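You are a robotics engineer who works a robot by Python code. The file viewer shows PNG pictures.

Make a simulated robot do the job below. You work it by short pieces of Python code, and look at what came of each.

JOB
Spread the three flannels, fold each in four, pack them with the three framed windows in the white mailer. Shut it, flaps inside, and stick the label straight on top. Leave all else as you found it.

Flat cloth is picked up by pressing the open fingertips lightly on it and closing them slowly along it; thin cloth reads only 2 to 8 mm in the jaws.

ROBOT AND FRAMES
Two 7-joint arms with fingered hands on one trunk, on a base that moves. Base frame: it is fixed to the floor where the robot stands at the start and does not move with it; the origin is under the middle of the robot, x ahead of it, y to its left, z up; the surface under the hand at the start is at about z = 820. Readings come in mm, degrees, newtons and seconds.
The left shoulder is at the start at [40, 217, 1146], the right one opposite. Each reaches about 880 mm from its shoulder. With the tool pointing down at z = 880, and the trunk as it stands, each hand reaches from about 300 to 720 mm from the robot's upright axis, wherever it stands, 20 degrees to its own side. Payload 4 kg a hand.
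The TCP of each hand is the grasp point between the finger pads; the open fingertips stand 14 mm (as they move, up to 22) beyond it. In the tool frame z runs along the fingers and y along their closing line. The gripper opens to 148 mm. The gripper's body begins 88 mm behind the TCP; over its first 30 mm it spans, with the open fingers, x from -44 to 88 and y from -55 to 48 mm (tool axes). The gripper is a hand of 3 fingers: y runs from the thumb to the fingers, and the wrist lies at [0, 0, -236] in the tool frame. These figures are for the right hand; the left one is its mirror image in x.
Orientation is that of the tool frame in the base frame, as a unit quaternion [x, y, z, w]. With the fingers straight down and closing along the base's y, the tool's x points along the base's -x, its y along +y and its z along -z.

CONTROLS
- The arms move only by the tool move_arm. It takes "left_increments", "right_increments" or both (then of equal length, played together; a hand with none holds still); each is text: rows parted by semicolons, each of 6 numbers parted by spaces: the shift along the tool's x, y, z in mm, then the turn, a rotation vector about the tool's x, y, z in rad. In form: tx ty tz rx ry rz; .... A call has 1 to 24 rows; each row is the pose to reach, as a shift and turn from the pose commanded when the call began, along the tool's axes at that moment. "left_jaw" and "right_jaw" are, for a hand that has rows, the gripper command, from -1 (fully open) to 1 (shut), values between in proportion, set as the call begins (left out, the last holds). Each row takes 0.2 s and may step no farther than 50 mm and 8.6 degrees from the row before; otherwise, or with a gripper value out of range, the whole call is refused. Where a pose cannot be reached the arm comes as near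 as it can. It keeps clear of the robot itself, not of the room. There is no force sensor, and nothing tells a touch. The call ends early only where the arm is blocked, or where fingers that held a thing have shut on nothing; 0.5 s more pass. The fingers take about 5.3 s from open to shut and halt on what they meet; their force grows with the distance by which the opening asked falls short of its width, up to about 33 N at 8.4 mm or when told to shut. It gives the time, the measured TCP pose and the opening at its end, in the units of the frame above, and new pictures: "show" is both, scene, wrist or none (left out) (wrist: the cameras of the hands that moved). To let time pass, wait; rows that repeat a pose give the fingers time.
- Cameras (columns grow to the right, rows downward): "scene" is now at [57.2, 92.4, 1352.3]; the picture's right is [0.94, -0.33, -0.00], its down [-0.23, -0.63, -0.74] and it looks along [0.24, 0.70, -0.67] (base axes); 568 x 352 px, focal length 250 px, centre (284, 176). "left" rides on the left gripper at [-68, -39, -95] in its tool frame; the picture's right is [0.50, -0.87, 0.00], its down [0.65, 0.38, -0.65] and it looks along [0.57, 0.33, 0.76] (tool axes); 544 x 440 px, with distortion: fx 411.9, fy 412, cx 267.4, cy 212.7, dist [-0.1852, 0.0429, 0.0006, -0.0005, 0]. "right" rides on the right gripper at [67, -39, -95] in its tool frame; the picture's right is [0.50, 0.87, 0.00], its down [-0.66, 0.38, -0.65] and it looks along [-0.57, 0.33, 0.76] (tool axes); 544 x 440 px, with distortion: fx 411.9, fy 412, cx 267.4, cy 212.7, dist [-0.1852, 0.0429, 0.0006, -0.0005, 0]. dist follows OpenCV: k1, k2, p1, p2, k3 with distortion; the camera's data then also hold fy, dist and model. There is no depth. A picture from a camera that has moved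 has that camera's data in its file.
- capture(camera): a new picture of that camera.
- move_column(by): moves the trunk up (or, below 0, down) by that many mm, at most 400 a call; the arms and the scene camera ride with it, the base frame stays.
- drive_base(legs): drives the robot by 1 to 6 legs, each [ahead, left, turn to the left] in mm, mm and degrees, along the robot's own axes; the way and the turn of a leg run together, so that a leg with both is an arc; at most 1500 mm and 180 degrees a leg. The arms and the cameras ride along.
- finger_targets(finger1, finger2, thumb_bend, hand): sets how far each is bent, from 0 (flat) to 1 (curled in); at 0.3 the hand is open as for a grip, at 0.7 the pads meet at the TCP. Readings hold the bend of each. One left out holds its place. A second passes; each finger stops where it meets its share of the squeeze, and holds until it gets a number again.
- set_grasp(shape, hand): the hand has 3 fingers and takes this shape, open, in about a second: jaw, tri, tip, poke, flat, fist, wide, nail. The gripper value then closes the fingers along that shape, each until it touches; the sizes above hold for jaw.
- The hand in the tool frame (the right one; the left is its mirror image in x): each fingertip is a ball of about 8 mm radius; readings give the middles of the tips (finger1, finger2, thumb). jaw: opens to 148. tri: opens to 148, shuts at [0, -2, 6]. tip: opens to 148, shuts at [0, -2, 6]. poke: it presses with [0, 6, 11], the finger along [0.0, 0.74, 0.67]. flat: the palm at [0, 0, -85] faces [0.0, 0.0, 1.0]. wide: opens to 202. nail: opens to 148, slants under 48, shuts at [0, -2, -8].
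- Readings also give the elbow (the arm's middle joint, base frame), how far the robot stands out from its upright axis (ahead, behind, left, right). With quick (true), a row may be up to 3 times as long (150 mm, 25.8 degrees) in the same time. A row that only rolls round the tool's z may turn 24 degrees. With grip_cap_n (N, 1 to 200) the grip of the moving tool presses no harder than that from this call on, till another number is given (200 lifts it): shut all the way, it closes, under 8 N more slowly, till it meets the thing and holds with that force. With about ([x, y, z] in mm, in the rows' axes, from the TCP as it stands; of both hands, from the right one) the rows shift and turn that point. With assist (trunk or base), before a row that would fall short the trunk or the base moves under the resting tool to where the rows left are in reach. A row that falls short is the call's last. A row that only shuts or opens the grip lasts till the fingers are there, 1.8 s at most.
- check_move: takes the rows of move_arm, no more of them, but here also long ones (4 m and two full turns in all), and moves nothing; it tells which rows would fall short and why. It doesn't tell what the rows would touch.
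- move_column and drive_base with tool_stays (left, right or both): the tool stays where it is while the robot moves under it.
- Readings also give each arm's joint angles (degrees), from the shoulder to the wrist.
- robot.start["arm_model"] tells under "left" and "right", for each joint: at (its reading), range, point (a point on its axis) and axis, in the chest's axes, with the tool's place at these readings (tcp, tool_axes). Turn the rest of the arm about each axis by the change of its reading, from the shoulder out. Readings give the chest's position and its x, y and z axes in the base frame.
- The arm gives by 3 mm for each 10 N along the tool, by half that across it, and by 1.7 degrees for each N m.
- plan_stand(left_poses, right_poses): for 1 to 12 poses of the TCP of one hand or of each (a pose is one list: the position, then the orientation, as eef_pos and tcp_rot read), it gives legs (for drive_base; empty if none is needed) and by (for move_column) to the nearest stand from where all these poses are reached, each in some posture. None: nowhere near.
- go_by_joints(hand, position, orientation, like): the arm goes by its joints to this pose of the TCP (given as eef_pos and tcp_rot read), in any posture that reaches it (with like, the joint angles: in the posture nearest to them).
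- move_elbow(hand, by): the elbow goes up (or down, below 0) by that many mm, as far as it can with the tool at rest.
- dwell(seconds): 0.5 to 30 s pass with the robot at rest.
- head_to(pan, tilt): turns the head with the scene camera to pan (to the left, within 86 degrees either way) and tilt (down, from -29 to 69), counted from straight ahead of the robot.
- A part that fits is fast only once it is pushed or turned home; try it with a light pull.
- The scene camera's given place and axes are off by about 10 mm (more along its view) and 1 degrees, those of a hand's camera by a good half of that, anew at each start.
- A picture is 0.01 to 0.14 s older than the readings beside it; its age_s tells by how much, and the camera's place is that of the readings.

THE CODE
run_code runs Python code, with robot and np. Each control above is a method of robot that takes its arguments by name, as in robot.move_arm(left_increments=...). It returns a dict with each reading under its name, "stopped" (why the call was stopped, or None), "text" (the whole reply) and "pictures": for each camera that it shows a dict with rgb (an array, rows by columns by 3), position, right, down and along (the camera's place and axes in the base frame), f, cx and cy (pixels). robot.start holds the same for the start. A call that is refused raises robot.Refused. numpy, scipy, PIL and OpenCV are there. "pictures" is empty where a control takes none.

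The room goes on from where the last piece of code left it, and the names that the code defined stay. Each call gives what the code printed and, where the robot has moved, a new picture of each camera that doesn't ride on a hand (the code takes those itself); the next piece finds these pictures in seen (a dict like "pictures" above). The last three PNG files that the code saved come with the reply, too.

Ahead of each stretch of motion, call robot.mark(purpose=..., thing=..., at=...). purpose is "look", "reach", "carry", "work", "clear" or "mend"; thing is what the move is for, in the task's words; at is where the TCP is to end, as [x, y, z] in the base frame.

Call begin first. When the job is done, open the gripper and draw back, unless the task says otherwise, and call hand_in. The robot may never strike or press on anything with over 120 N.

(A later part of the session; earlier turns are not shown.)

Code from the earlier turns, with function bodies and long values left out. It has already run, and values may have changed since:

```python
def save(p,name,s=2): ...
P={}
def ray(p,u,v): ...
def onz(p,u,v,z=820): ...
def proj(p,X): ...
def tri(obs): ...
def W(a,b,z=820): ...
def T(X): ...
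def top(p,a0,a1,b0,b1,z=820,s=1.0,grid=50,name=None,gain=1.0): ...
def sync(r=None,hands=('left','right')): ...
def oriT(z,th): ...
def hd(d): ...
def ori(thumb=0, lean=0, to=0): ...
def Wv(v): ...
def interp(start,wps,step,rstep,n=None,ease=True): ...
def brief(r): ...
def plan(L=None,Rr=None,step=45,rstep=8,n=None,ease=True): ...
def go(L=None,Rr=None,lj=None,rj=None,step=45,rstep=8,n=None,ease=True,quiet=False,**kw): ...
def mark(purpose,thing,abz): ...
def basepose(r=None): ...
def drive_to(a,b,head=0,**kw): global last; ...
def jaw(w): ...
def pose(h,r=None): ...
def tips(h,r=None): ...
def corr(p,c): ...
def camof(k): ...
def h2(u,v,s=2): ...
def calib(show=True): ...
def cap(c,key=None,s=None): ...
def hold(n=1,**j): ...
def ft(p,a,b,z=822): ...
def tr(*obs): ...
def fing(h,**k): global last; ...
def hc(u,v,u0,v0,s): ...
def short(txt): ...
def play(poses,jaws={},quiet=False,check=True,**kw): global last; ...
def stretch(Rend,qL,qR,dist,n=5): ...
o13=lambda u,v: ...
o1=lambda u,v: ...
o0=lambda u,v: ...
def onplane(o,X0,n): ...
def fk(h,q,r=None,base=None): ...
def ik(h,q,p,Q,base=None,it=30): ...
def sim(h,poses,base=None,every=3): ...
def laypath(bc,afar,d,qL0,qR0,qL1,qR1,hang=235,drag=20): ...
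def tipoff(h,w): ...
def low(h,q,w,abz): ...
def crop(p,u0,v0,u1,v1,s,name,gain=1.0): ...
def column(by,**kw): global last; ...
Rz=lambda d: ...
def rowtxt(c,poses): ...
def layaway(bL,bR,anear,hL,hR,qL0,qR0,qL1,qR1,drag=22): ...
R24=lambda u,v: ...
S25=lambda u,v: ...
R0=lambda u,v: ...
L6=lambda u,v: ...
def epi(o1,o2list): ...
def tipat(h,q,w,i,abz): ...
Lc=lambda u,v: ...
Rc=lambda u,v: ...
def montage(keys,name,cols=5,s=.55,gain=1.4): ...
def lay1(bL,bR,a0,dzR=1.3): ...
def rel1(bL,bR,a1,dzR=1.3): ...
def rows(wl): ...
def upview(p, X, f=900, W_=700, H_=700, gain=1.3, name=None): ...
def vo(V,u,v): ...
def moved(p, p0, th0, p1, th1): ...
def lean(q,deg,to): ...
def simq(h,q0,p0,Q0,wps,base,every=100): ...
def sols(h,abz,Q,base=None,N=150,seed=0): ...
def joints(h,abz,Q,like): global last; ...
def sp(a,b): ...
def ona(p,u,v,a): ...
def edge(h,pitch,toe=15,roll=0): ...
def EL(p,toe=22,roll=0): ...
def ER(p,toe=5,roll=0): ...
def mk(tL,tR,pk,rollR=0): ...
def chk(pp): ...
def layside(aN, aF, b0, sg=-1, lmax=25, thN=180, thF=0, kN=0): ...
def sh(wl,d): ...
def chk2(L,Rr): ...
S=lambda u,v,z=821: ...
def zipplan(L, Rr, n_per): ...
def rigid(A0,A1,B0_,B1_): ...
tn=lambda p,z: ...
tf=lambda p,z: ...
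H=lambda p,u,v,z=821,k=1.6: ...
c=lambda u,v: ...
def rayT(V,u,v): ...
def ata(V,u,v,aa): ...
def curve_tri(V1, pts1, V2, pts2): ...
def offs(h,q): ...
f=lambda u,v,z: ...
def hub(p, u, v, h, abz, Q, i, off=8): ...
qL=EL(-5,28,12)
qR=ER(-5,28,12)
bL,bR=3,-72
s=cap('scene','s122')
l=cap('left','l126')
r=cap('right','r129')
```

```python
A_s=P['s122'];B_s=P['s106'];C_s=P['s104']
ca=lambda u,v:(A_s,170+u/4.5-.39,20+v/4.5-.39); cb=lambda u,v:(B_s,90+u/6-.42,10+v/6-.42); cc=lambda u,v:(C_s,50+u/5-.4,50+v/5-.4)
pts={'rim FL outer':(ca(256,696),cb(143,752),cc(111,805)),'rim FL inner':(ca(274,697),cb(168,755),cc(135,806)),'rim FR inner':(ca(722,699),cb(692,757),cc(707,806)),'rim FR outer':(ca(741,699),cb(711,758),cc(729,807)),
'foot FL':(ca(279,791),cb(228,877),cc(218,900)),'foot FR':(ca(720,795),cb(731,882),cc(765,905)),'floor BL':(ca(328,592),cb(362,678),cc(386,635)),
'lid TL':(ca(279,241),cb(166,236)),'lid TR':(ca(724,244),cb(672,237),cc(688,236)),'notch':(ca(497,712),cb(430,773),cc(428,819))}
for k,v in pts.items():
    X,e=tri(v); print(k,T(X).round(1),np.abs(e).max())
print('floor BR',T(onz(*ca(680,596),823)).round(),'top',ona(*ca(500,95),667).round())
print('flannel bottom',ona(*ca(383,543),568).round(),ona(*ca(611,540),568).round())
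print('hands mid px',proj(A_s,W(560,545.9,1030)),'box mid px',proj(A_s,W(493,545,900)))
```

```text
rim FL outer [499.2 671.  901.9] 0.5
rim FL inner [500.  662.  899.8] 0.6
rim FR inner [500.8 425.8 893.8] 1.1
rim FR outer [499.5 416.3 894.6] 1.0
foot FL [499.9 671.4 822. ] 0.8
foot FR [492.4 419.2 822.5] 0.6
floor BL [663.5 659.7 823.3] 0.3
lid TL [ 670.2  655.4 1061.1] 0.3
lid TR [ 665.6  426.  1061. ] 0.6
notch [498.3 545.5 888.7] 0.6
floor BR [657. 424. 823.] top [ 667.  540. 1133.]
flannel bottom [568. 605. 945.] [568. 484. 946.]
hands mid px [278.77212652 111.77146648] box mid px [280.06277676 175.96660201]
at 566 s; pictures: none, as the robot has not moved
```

```python
bL,bR=582.7,507.7
def packpath(dz=0,a0=0):
    prof=[(602,1000,42,17,32),(626,955,50,15,28),(630,926,56,13,16),(613,901,67,12,18),(586,879,80,11,18),(557,861,92,10,14)]
    return ([([a+a0+1,bL,z+(dz if z<960 else 0)],EL(p,t),v) for a,z,p,t,v in prof],[([a+a0-1,bR,z+(dz if z<960 else 0)],ER(p,t),v) for a,z,p,t,v in prof])
L,Rr=packpath(); pp=plan(L,Rr); print(len(pp['left']),chk(pp))
for h in pp: sim(h,pp[h],every=4)
mark('carry','teal flannel',[557,545,861])
go(L[:3],Rr[:3])
s=cap('scene','s123');crop(s,200,80,370,210,6,'scene.png',1.3);l=cap('left','l127');r=cap('right','r130')
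crop(l,0,0,544,440,1.5,'left.png',1.5);crop(r,0,0,544,440,1.5,'right.png',1.5);
```

```text
13 every row is in reach
left fingertips at the last pose, as now bent (base frame): [[263.0, 755.0, 860.0], [278.0, 762.0, 859.0], [255.0, 791.0, 849.0]]
right fingertips at the last pose, as now bent (base frame): [[290.0, 688.0, 859.0], [306.0, 694.0, 859.0], [313.0, 659.0, 849.0]]
l 0 [ 573.  583. 1021.] q [  62   23  -48  119   70 -112    4] e0 elb [336. 874. 997.] wr [ 395.  654. 1159.]
l 4 [629. 583. 942.] q [  63   18  -50   96   74 -106   -6] e0 elb [346. 842. 995.] wr [ 490.  640. 1124.]
l 8 [599. 583. 889.] q [  66   15  -53   82   94 -117   -1] e0 elb [ 358.  820. 1011.] wr [ 536.  629. 1111.]
l 12 [558. 583. 861.] q [  69   13  -58   72  113 -126    5] e0 elb [ 366.  806. 1025.] wr [ 566.  624. 1093.]
r 0 [ 571.  508. 1021.] q [  57   15  -42  118   69 -122    2] e0 elb [338. 244. 964.] wr [ 394.  437. 1158.]
r 4 [627. 508. 942.] q [  58   11  -42   95   70 -115   -7] e0 elb [345. 268. 968.] wr [ 488.  450. 1124.]
r 8 [597. 508. 889.] q [  62    8  -43   81   91 -128    2] e0 elb [356. 287. 985.] wr [ 534.  461. 1111.]
r 12 [556. 508. 861.] q [  65    7  -48   70  110 -137   10] e0 elb [ 364.  295. 1002.] wr [ 564.  467. 1093.]
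t=568.1 stop=None
 l abz=[630.5 581.4 926.3] err=[-0.5 -1.3  0.3] z=[ 0.55 -0.22 -0.81] th=[ 0.13  0.97 -0.18] w=22.6 bend=[0.71, 0.71, 0.55] j=[  64   17  -52   94   76 -108   -5] elb=[348. 838. 999.]
 r abz=[628.1 507.3 926.2] err=[-0.9 -0.4  0.2] z=[ 0.54  0.22 -0.81] th=[ 0.13 -0.97 -0.18] w=23.4 bend=[0.71, 0.72, 0.55] j=[  59   10  -42   93   72 -116   -6] elb=[345. 272. 970.]
at 568 s; pictures: scene, scene.png, left.png, right.png
```

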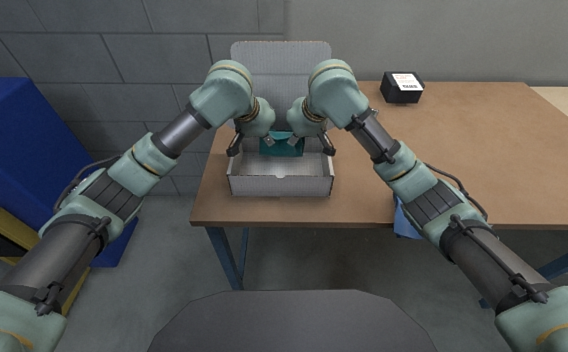

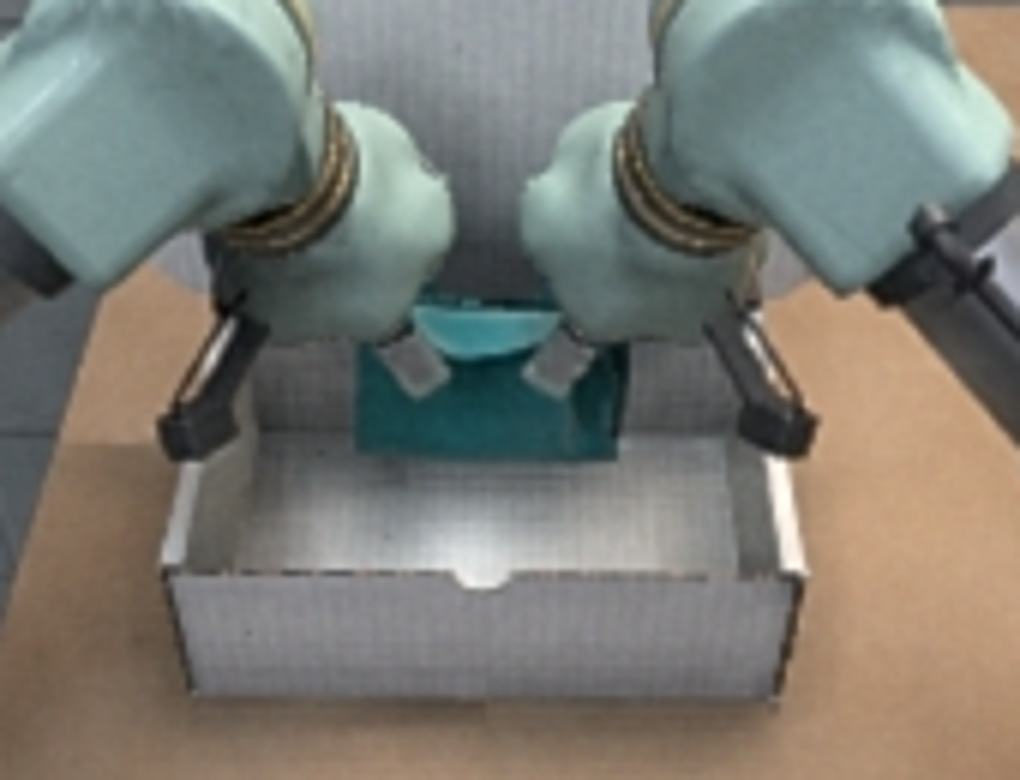

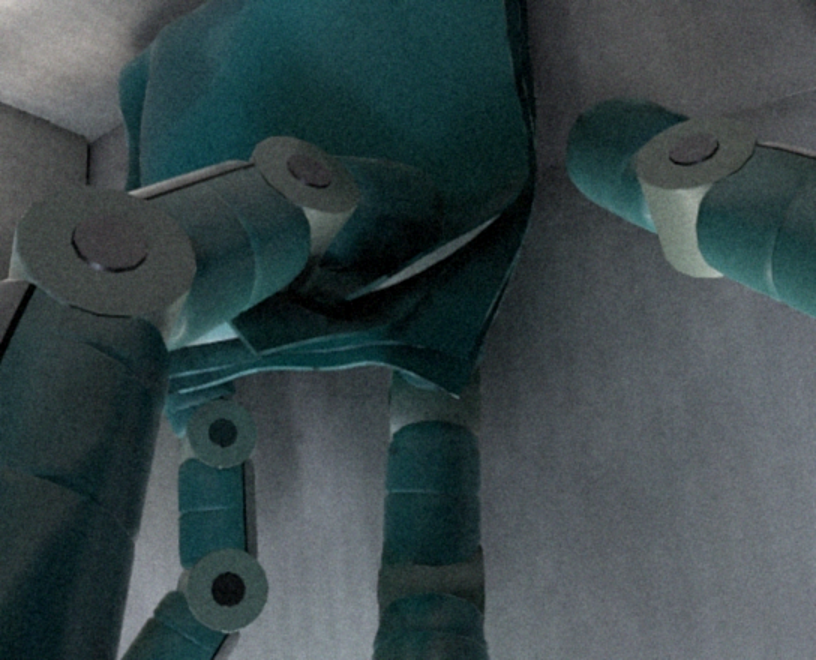

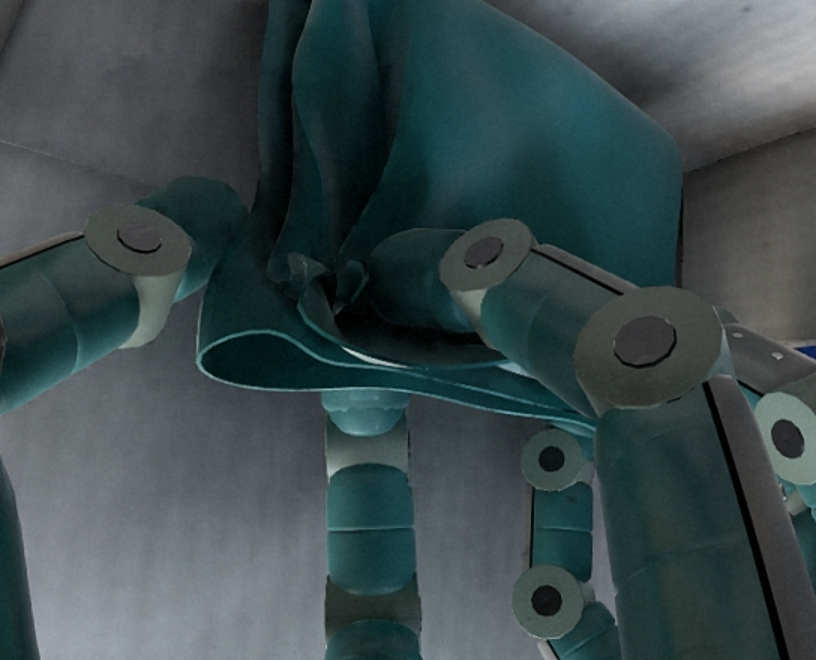

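```python
print(T(onz(s,200+485/6-.42,80+458/6-.42,826)).round())
L,Rr=packpath(a0=-2)
go(L[3:],Rr[3:])
s=cap('scene','s124');crop(s,200,80,370,210,6,'scene.png',1.3);l=cap('left','l128');r=cap('right','r131')
crop(l,0,0,544,440,1.5,'left.png',1.5);crop(r,0,0,544,440,1.5,'right.png',1.5);
```

```text
[639. 544. 826.]
t=570.3 stop=None
 l abz=[556.1 581.6 861.6] err=[ 0.1 -1.1  0.6] z=[-0.03 -0.18 -0.98] th=[-0.    0.98 -0.18] w=22.6 bend=[0.71, 0.71, 0.55] j=[  70   14  -59   74  114 -125    6] elb=[ 365.  813. 1027.]
 r abz=[554.  508.1 861.2] err=[-0.   0.4  0.2] z=[-0.03  0.18 -0.98] th=[-0.01 -0.98 -0.18] w=23.4 bend=[0.71, 0.72, 0.55] j=[  65    9  -50   73  112 -135   12] elb=[ 363.  285. 1005.]
at 570 s; pictures: scene, scene.png, left.png, right.png
```

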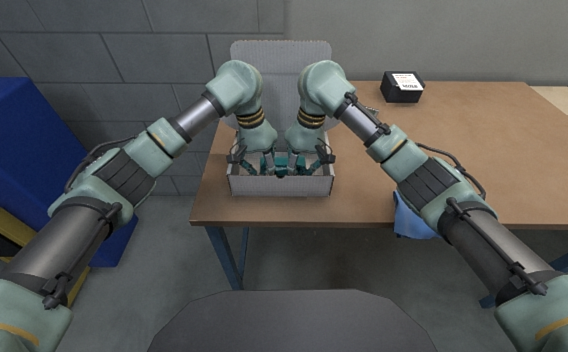

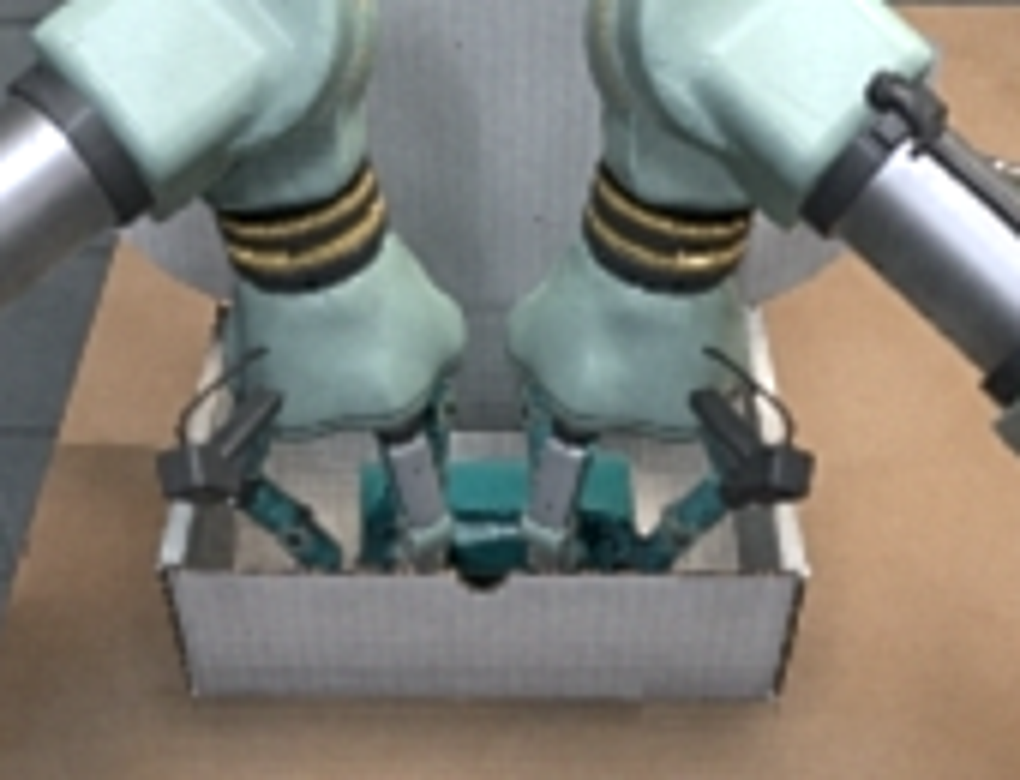

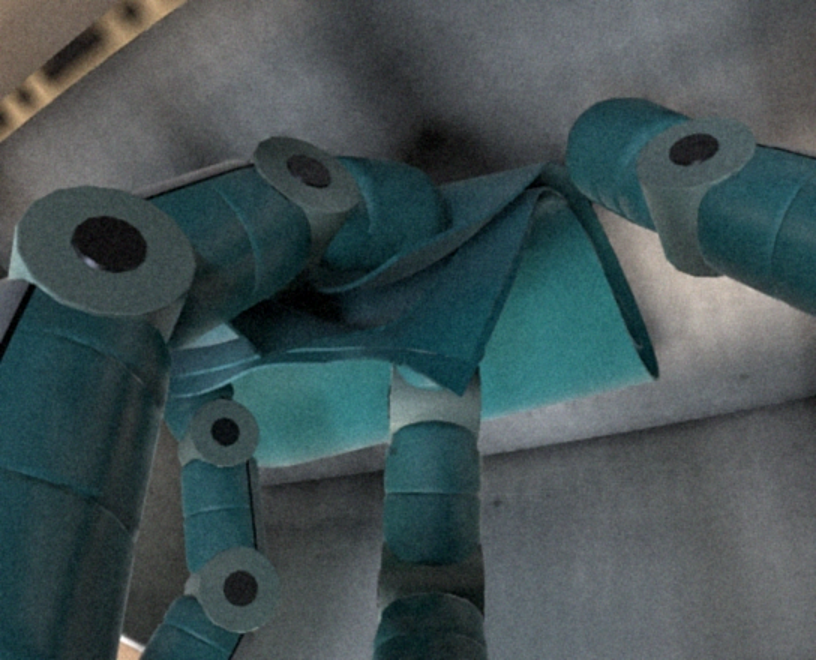

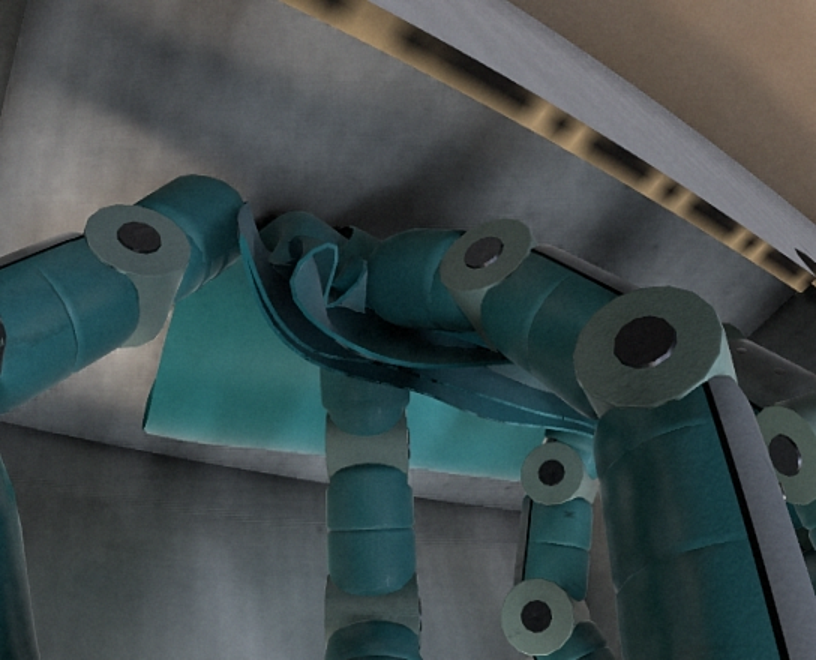

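```python
go([([550,bL,857],EL(90,10),6)],[([548,bR,857],ER(90,10),6)],quiet=True)
mark('clear','teal flannel',[530,545,990])
fing('right',finger1=.69,finger2=.64);fing('left',finger1=.69,finger2=.64)
go([([550,bL,870],EL(90,10),10),([542,bL,888],EL(88,10),12),([528,bL,915],EL(80,12),20),([505,bL+10,1000],EL(50,18),40)],
   [([548,bR,870],ER(90,10),10),([540,bR,888],ER(88,10),12),([526,bR,915],ER(80,12),20),([503,bR-10,1000],ER(50,18),40)])
s=cap('scene','s125');crop(s,200,80,370,210,6,'scene.png',1.3);l=cap('left','l129');r=cap('right','r132')
crop(l,0,0,544,440,1.5,'left.png',1.5);crop(r,0,0,544,440,1.5,'right.png',1.5);
```

```text
t=572.2 stop=None
 l abz=[550.2 581.8 857.4] err=[ 0.2 -0.9  0.4] z=[ 0.   -0.18 -0.98] th=[ 0.    0.98 -0.18] w=21.6 bend=[0.72, 0.72, 0.55] j=[  68   15  -59   78  112 -124    7] elb=[ 361.  821. 1019.]
 r abz=[548.1 506.8 857.3] err=[ 0.1 -0.9  0.3] z=[ 0.    0.17 -0.99] th=[-0.   -0.99 -0.17] w=27.0 bend=[0.69, 0.64, 0.55] j=[  64   10  -51   78  110 -134   13] elb=[360. 278. 997.]
[[7.7, 5.2, 6.0], [-17.1, 8.9, 6.8], [0.9, -35.8, 6.0]]
t=573.1 stop=None
 l abz=[550.2 581.6 857.5] err=[ 0.2 -1.1  0.5] z=[ 0.   -0.18 -0.98] th=[ 0.    0.98 -0.18] w=26.5 bend=[0.69, 0.64, 0.55] j=[  68   15  -59   78  112 -124    7] elb=[ 361.  821. 1019.]
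 r abz=[548.  507.1 857.4] err=[ 0.  -0.6  0.4] z=[ 0.    0.17 -0.98] th=[ 0.   -0.98 -0.17] w=27.0 bend=[0.69, 0.64, 0.55] j=[  64   10  -51   78  110 -134   13] elb=[360. 278. 997.]
[[-8.2, 5.1, 5.8], [17.2, 8.4, 5.6], [0.3, -36.0, 5.7]]
t=575.8 stop=None
 l abz=[ 504.8  592.4 1000.8] err=[-0.2 -0.3  0.8] z=[ 0.61 -0.31 -0.73] th=[ 0.2   0.95 -0.24] w=26.5 bend=[0.69, 0.64, 0.55] j=[  67   28  -53  128   92 -123   24] elb=[ 337.  900. 1027.]
 r abz=[ 502.5  496.6 1000.4] err=[-0.5 -1.1  0.4] z=[ 0.61  0.31 -0.73] th=[ 0.2  -0.95 -0.24] w=27.0 bend=[0.69, 0.64, 0.55] j=[  62   21  -47  127   95 -135   28] elb=[343. 210. 995.]
at 576 s; pictures: scene, scene.png, left.png, right.png
```

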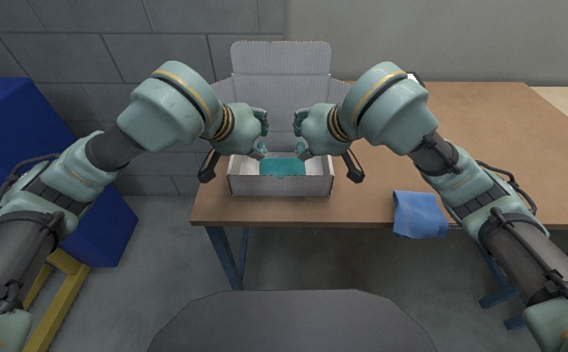

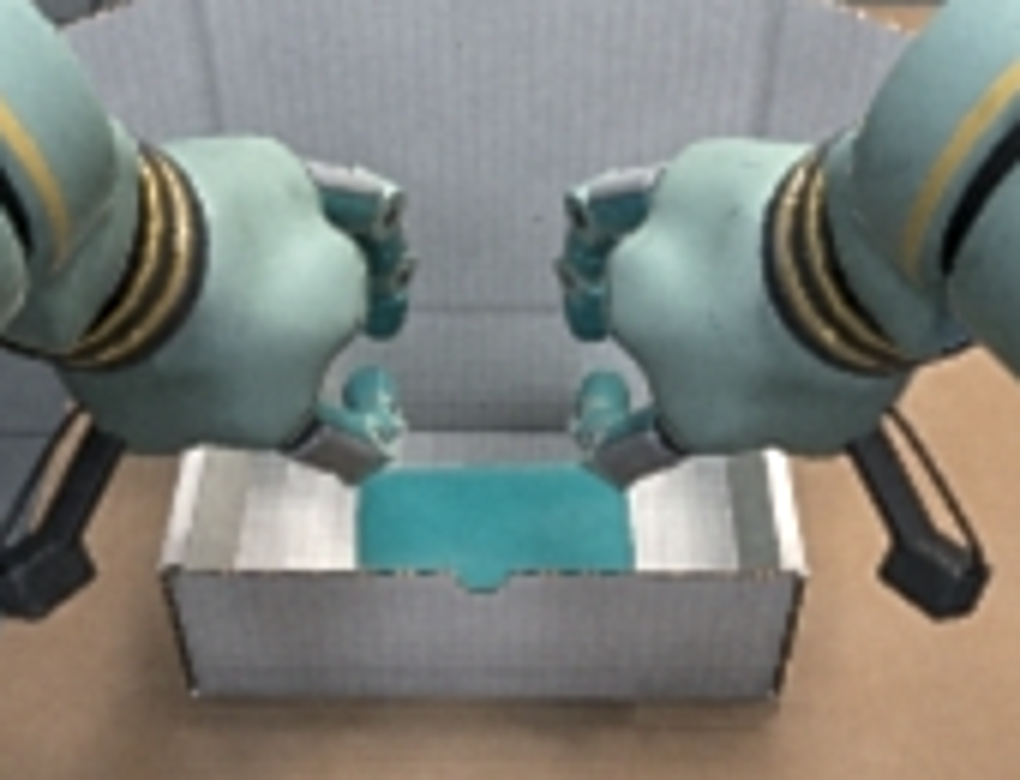

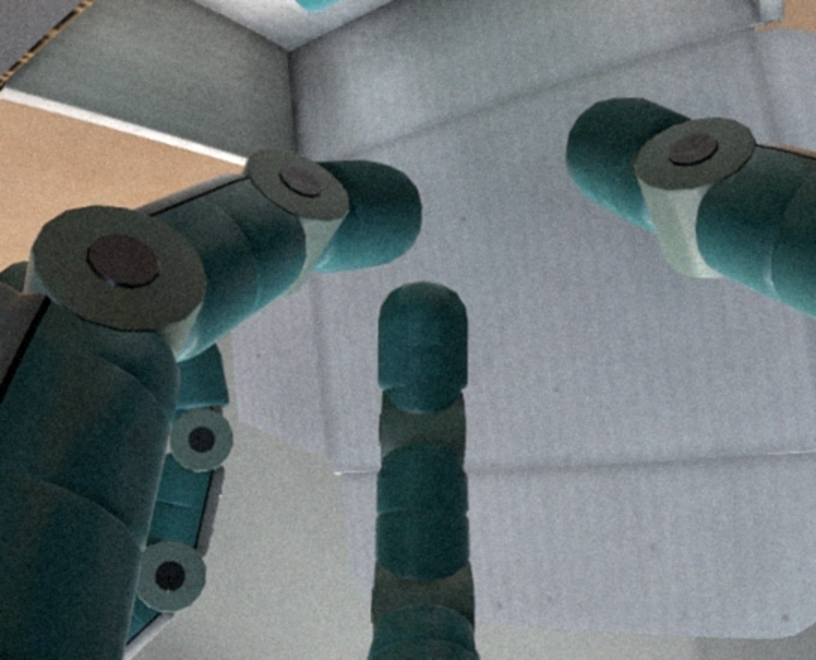

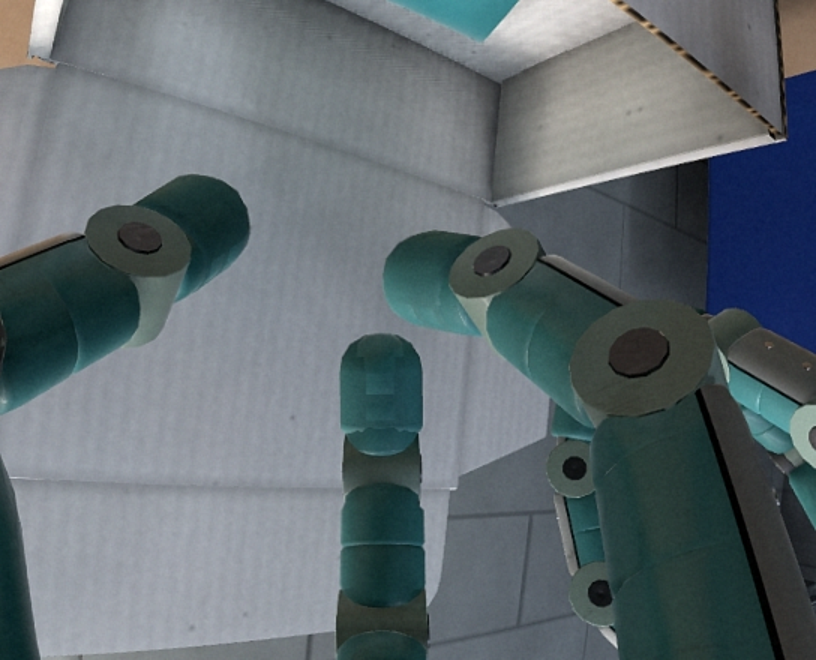

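```python
bc=217
mark('reach','blue flannel',[350,bc,835])
drive_to(-170,207)
go([([340,bc+46,900],EL(18,25,6)),([348,bc+42,835],qL,25)],[([340,bc-46,900],ER(18,25,6)),([347,bc-42,835],qR,25)],lj=jaw(54),rj=jaw(54))
fing('left',finger1=.33);fing('right',finger1=.33)
s=cap('scene','s126');l=cap('left','l130');r=cap('right','r133')
top(s,330,560,100,330,z=822,s=3.5,name='top.png',gain=1.3)
VL=upview(l,[400,bc,812],f=800,W_=900,H_=600,gain=2.2,name='left.png');VR=upview(r,[400,bc,812],f=800,W_=900,H_=600,gain=2.2,name='right.png');
```

```text
t=578.5 stop=None
 l abz=[ 346.2  276.7 1001.1] err=[0. 0. 0.] z=[ 0.61 -0.31 -0.73] th=[ 0.2   0.95 -0.24] w=26.5 bend=[0.69, 0.64, 0.55] j=[  67   28  -53  128   92 -123   24] elb=[ 179.  586. 1027.]
 r abz=[ 344.4  181.  1000.7] err=[0. 0. 0.] z=[ 0.61  0.31 -0.73] th=[ 0.2  -0.95 -0.24] w=27.0 bend=[0.69, 0.64, 0.55] j=[  62   21  -47  127   95 -135   28] elb=[ 185. -105.  996.]
(array([-174.42026158,  219.81631502]), 0.1999999999999993) [550.0, 280.0, 440.0, 400.0]
t=581.6 stop=None
 l abz=[348.2 259.7 835. ] err=[0.2 0.7 0. ] z=[ 0.88 -0.47  0.07] th=[0.44 0.87 0.24] w=53.3 bend=[0.55, 0.55, 0.56] j=[ 18  30 -57 110 -54 -35  -3] elb=[-22. 598. 832.]
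 r abz=[347.6 175.8 835.2] err=[0.6 0.8 0.2] z=[0.88 0.47 0.08] th=[ 0.44 -0.86  0.25] w=53.6 bend=[0.55, 0.55, 0.56] j=[  8  24 -42 110 -49 -21 -23] elb=[ -65. -127.  804.]
t=582.7 stop=None
 l abz=[347.9 259.7 834.5] err=[-0.1  0.7 -0.5] z=[ 0.88 -0.46  0.07] th=[0.44 0.87 0.24] w=83.2 bend=[0.33, 0.55, 0.56] j=[ 17  30 -57 109 -54 -35  -3] elb=[-22. 598. 832.]
 r abz=[347.6 175.8 835.4] err=[0.6 0.8 0.4] z=[0.88 0.47 0.08] th=[ 0.44 -0.86  0.25] w=53.6 bend=[0.55, 0.55, 0.56] j=[  8  24 -42 110 -49 -21 -23] elb=[ -65. -127.  804.]
[[-66.5, 38.4, 5.3], [29.7, 16.6, 6.0], [0.4, -35.3, 6.2]]
t=583.8 stop=None
 l abz=[347.9 259.7 834.6] err=[-0.1  0.7 -0.4] z=[ 0.88 -0.46  0.07] th=[0.44 0.87 0.24] w=83.7 bend=[0.33, 0.55, 0.56] j=[ 17  30 -57 109 -54 -35  -3] elb=[-22. 598. 832.]
 r abz=[347.5 175.8 835.4] err=[0.5 0.8 0.4] z=[0.88 0.47 0.08] th=[ 0.44 -0.86  0.25] w=83.5 bend=[0.33, 0.55, 0.56] j=[  8  24 -42 110 -49 -21 -23] elb=[ -65. -127.  804.]
[[66.3, 38.0, 6.6], [-30.2, 18.5, 6.0], [0.2, -35.3, 6.5]]
at 584 s; pictures: scene, top.png, left.png, right.png
```

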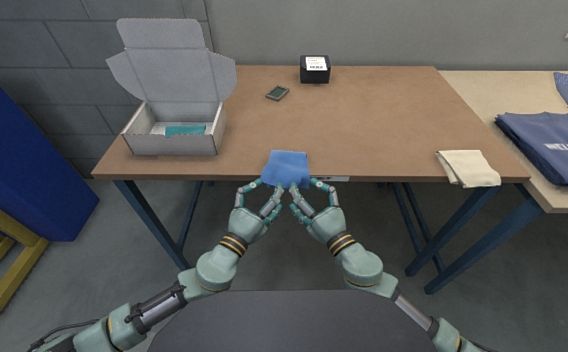

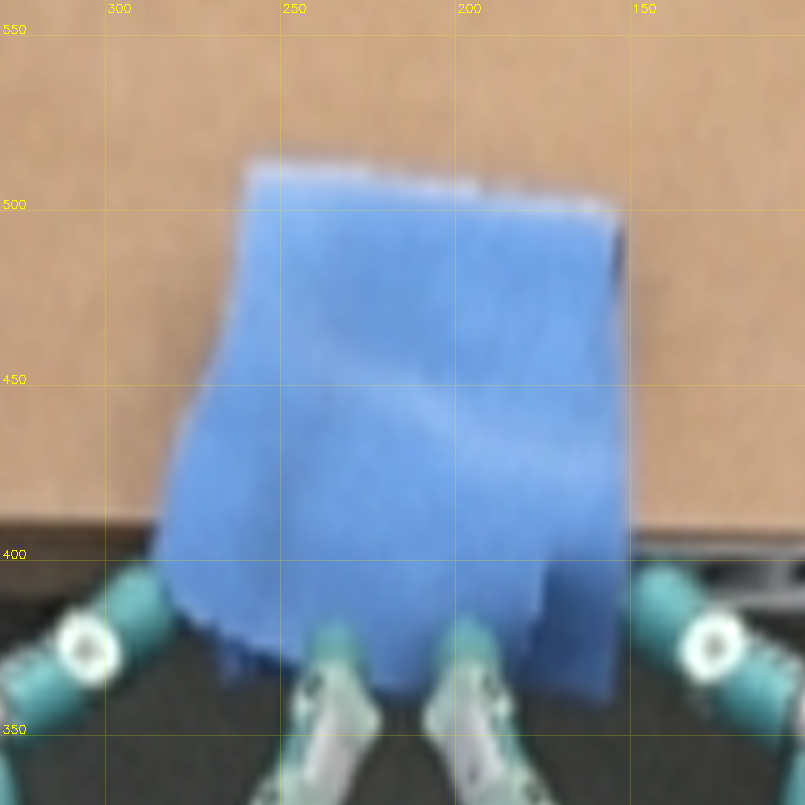

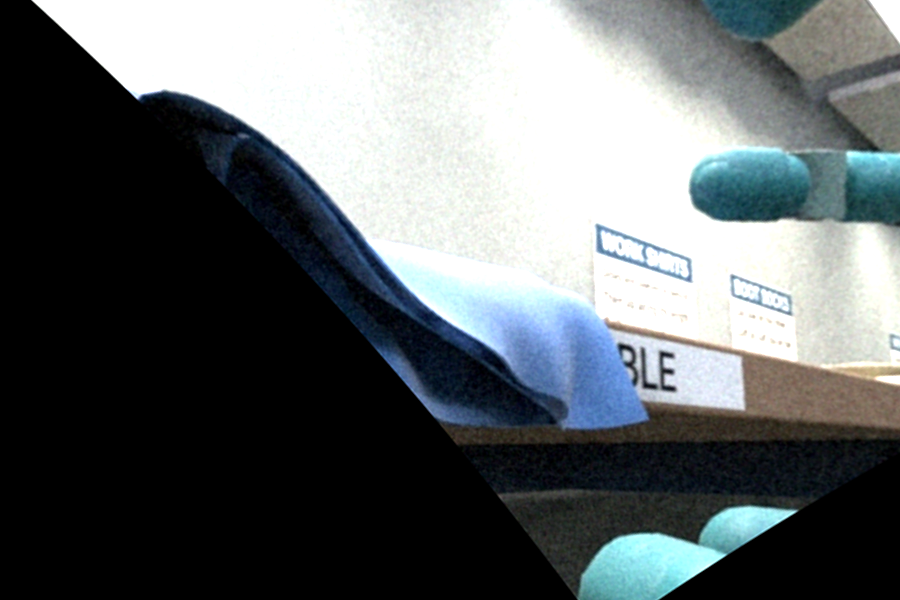

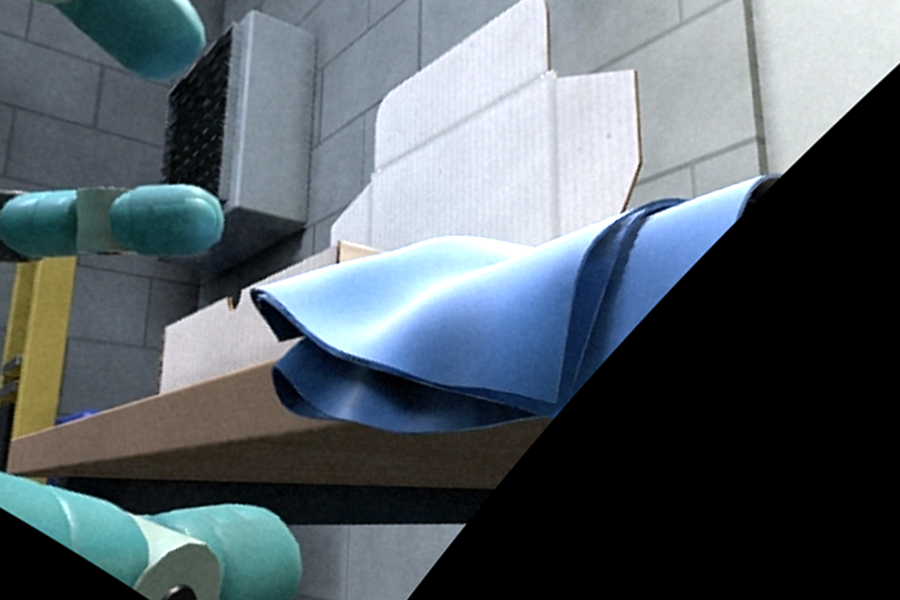

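```python
bL,bR=253,181
Lp=[([372,276,831],qL),([412,277,829],qL),([414,bL-2,829],qL),([427,bL,833],qL)]
Rp=[([360,178,834],qR),([385,bR,834],qR),([410,bR-2,834],qR),([425,bR,834],qR)]
pp=zipplan(Lp,Rp,[2,2,3,2]);print(chk(pp));play(pp)
s=cap('scene','s127');l=cap('left','l131');r=cap('right','r134')
top(s,330,560,100,330,z=822,s=3.5,name='top.png',gain=1.3)
crop(l,0,0,544,440,1.5,'left.png',2);crop(r,0,0,544,440,1.5,'right.png',2);
```

```text
every row is in reach
left fingertips at the last pose, as now bent (base frame): [[296.0, 385.0, 760.0], [288.0, 382.0, 858.0], [293.0, 440.0, 842.0]]
right fingertips at the last pose, as now bent (base frame): [[304.0, 362.0, 761.0], [296.0, 358.0, 859.0], [344.0, 323.0, 843.0]]
t=586.2 stop=None
 l abz=[427.  253.7 832.5] err=[ 0.   0.7 -0.5] z=[ 0.88 -0.47  0.07] th=[0.44 0.87 0.24] w=83.7 bend=[0.33, 0.55, 0.56] j=[ 25  25 -54  95 -58 -26   1] elb=[ 26. 567. 838.]
 r abz=[425.2 181.8 834.6] err=[0.2 0.8 0.6] z=[0.88 0.47 0.08] th=[ 0.44 -0.86  0.25] w=83.7 bend=[0.33, 0.55, 0.56] j=[ 17  19 -40  96 -50 -14 -23] elb=[ -7. -99. 812.]
at 586 s; pictures: scene, top.png, left.png, right.png
```

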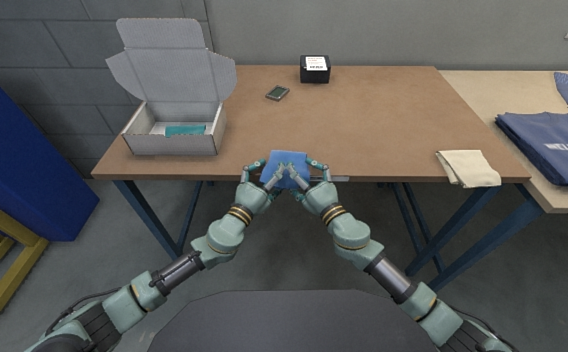

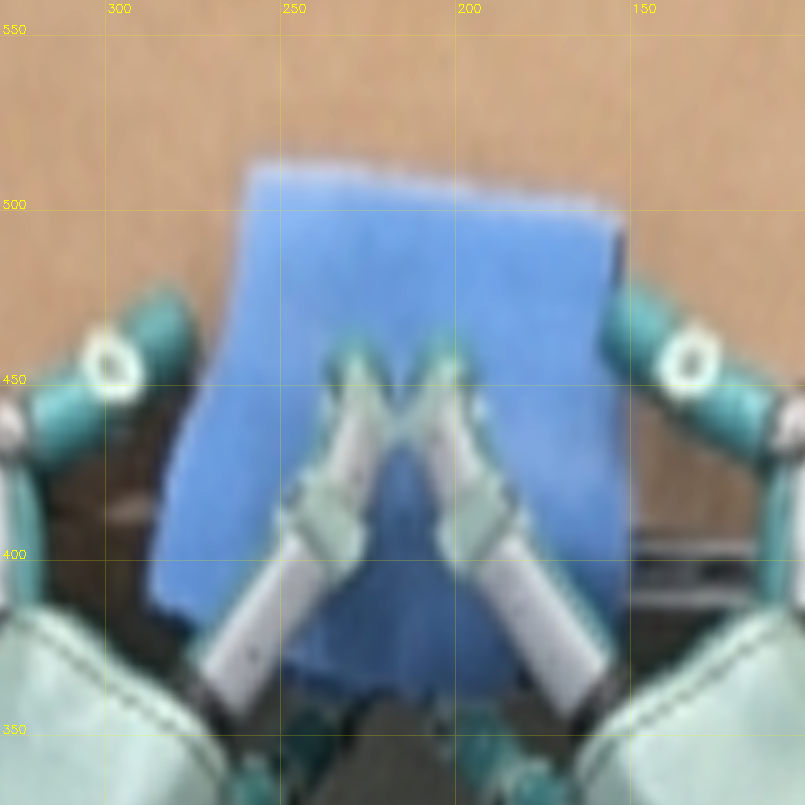

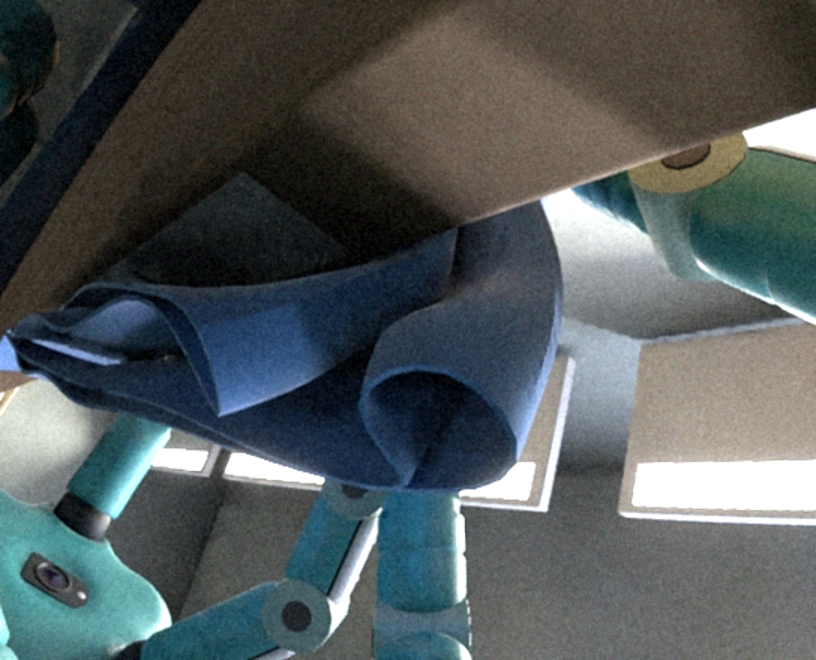

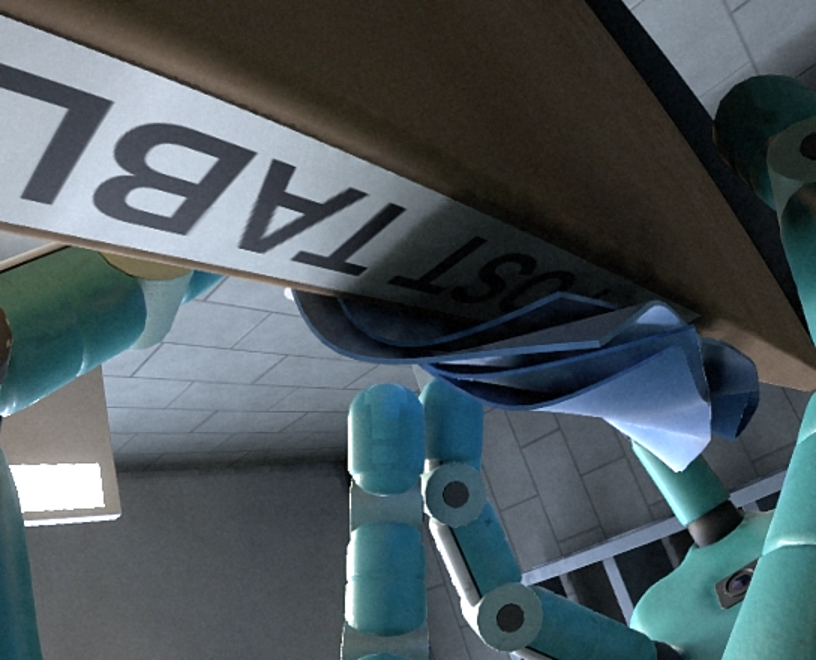

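```python
X,e=tri([(P['r134'],682/1.5,470/1.5),vo(VR,555,403),vo(VL,565,418)]);print('top corner',T(X).round(),e)
X,e=tri([(P['l131'],220/1.5,413/1.5),vo(VR,275,372)]);print('bottom spine',T(X).round(),e)
bL,bR=256,186
pr=[(426,851),(402,854),(400,860)]
play(zipplan([([a+1,bL,z],qL) for a,z in pr],[([a-.5,bR,z],qR) for a,z in pr],[2,3,1]),quiet=True)
go([([401.5,bL+1,838],qL)],[([399.5,bR+1,838],qR)],lj=jaw(52),rj=jaw(52),n=14,ease=False)
l=cap('left','l132');r=cap('right','r135')
crop(l,0,0,544,440,1.5,'left.png',2.4);crop(r,0,0,544,440,1.5,'right.png',2.4)
for h in ('left','right'): print([T(t).round() for t in tips(h)])
```

```text
top corner [387. 183. 789.] [array([ -0.1, -51.9]), array([ 1.2, 20.8]), array([-9. , 15.2])]
bottom spine [385. 269. 803.] [array([ -6.4, -12.4]), array([-1.3,  4.5])]
t=591.2 stop=None
 l abz=[401.7 258.  837.7] err=[ 0.2  1.  -0.3] z=[ 0.88 -0.46  0.07] th=[0.44 0.87 0.24] w=51.7 bend=[0.56, 0.56, 0.56] j=[ 23  27 -55 101 -54 -29  -3] elb=[ 11. 581. 836.]
 r abz=[400.  187.8 838.6] err=[0.5 0.8 0.6] z=[0.88 0.47 0.08] th=[ 0.44 -0.87  0.25] w=52.0 bend=[0.56, 0.56, 0.56] j=[ 15  21 -42 101 -47 -19 -23] elb=[ -20. -107.  810.]
[array([405., 246., 805.]), array([394., 236., 861.]), array([421., 285., 846.])]
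[array([403., 200., 806.]), array([394., 209., 863.]), array([420., 161., 848.])]
at 591 s; pictures: scene, left.png, right.png
```

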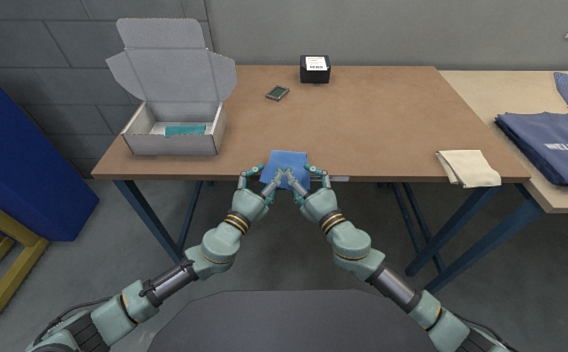

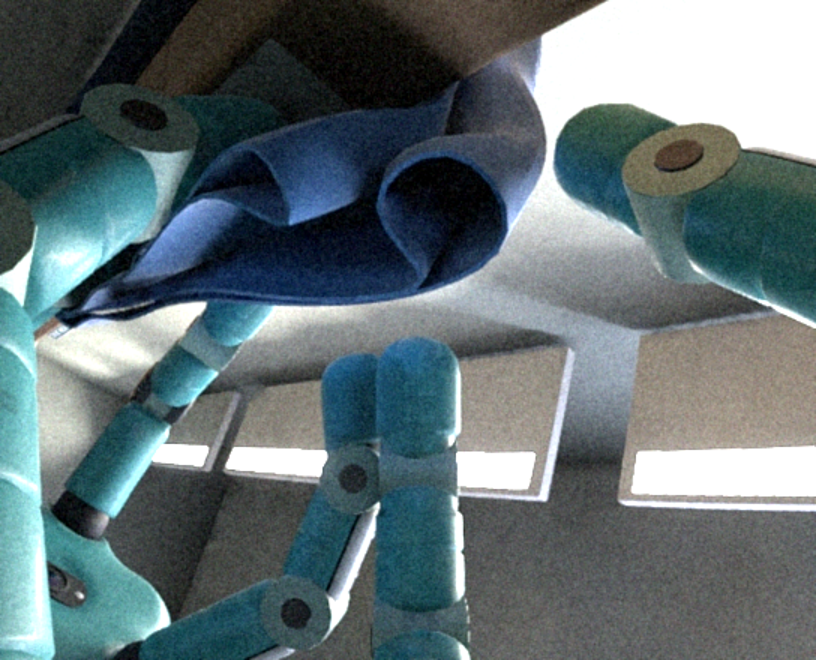

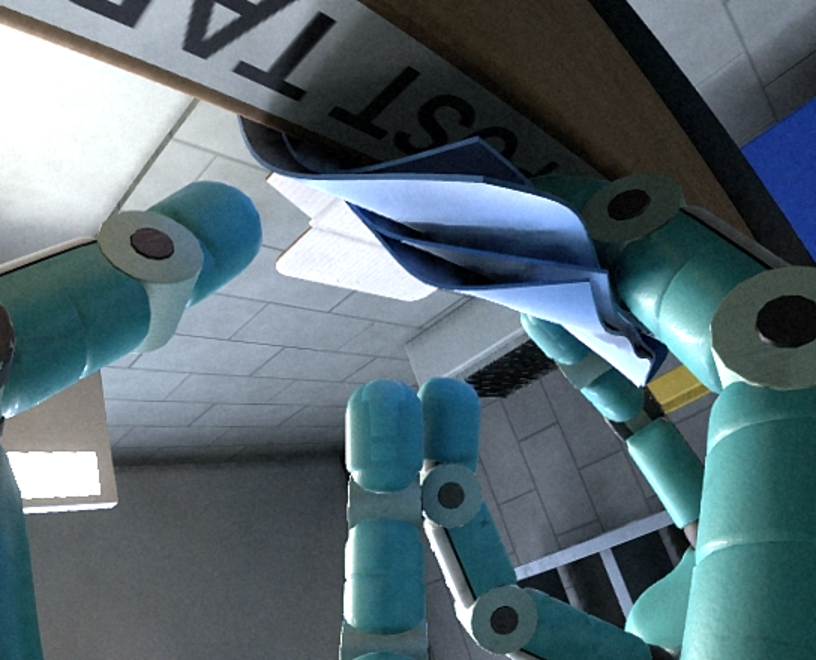

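```python
fing('right',finger1=.77,finger2=.77,thumb_bend=.52);fing('left',finger1=.77,finger2=.77,thumb_bend=.53)
l=cap('left','l133');r=cap('right','r136');s=cap('scene','s128')
crop(l,0,0,544,440,1.5,'left.png',2.4);crop(r,0,0,544,440,1.5,'right.png',2.4);crop(s,240,130,330,205,10,'scene.png',1.4);
```

```text
t=592.2 stop=None
 l abz=[401.6 257.9 837.7] err=[ 0.1  0.9 -0.3] z=[ 0.88 -0.46  0.07] th=[0.44 0.87 0.24] w=51.7 bend=[0.56, 0.56, 0.56] j=[ 23  27 -55 101 -54 -29  -3] elb=[ 11. 581. 836.]
 r abz=[400.1 187.9 838.2] err=[0.6 0.9 0.2] z=[0.88 0.47 0.08] th=[ 0.44 -0.86  0.25] w=27.0 bend=[0.71, 0.72, 0.52] j=[ 15  21 -42 101 -48 -19 -23] elb=[ -20. -106.  809.]
[[7.6, -0.3, 1.2], [-8.4, -0.3, 2.0], [0.2, -41.2, 6.3]]
t=593.4 stop=None
 l abz=[401.6 257.2 837.7] err=[ 0.1  0.2 -0.3] z=[ 0.88 -0.47  0.07] th=[0.44 0.87 0.24] w=26.8 bend=[0.71, 0.71, 0.53] j=[ 23  27 -55 101 -54 -29  -3] elb=[ 11. 581. 836.]
 r abz=[400.  188.7 838.2] err=[0.5 1.7 0.2] z=[0.88 0.47 0.08] th=[ 0.44 -0.86  0.25] w=27.3 bend=[0.71, 0.72, 0.52] j=[ 15  20 -42 101 -48 -19 -23] elb=[ -20. -106.  809.]
[[-8.2, 0.0, 2.2], [7.4, 1.8, 2.6], [-0.7, -40.3, 6.1]]
at 593 s; pictures: scene, left.png, right.png, scene.png
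```

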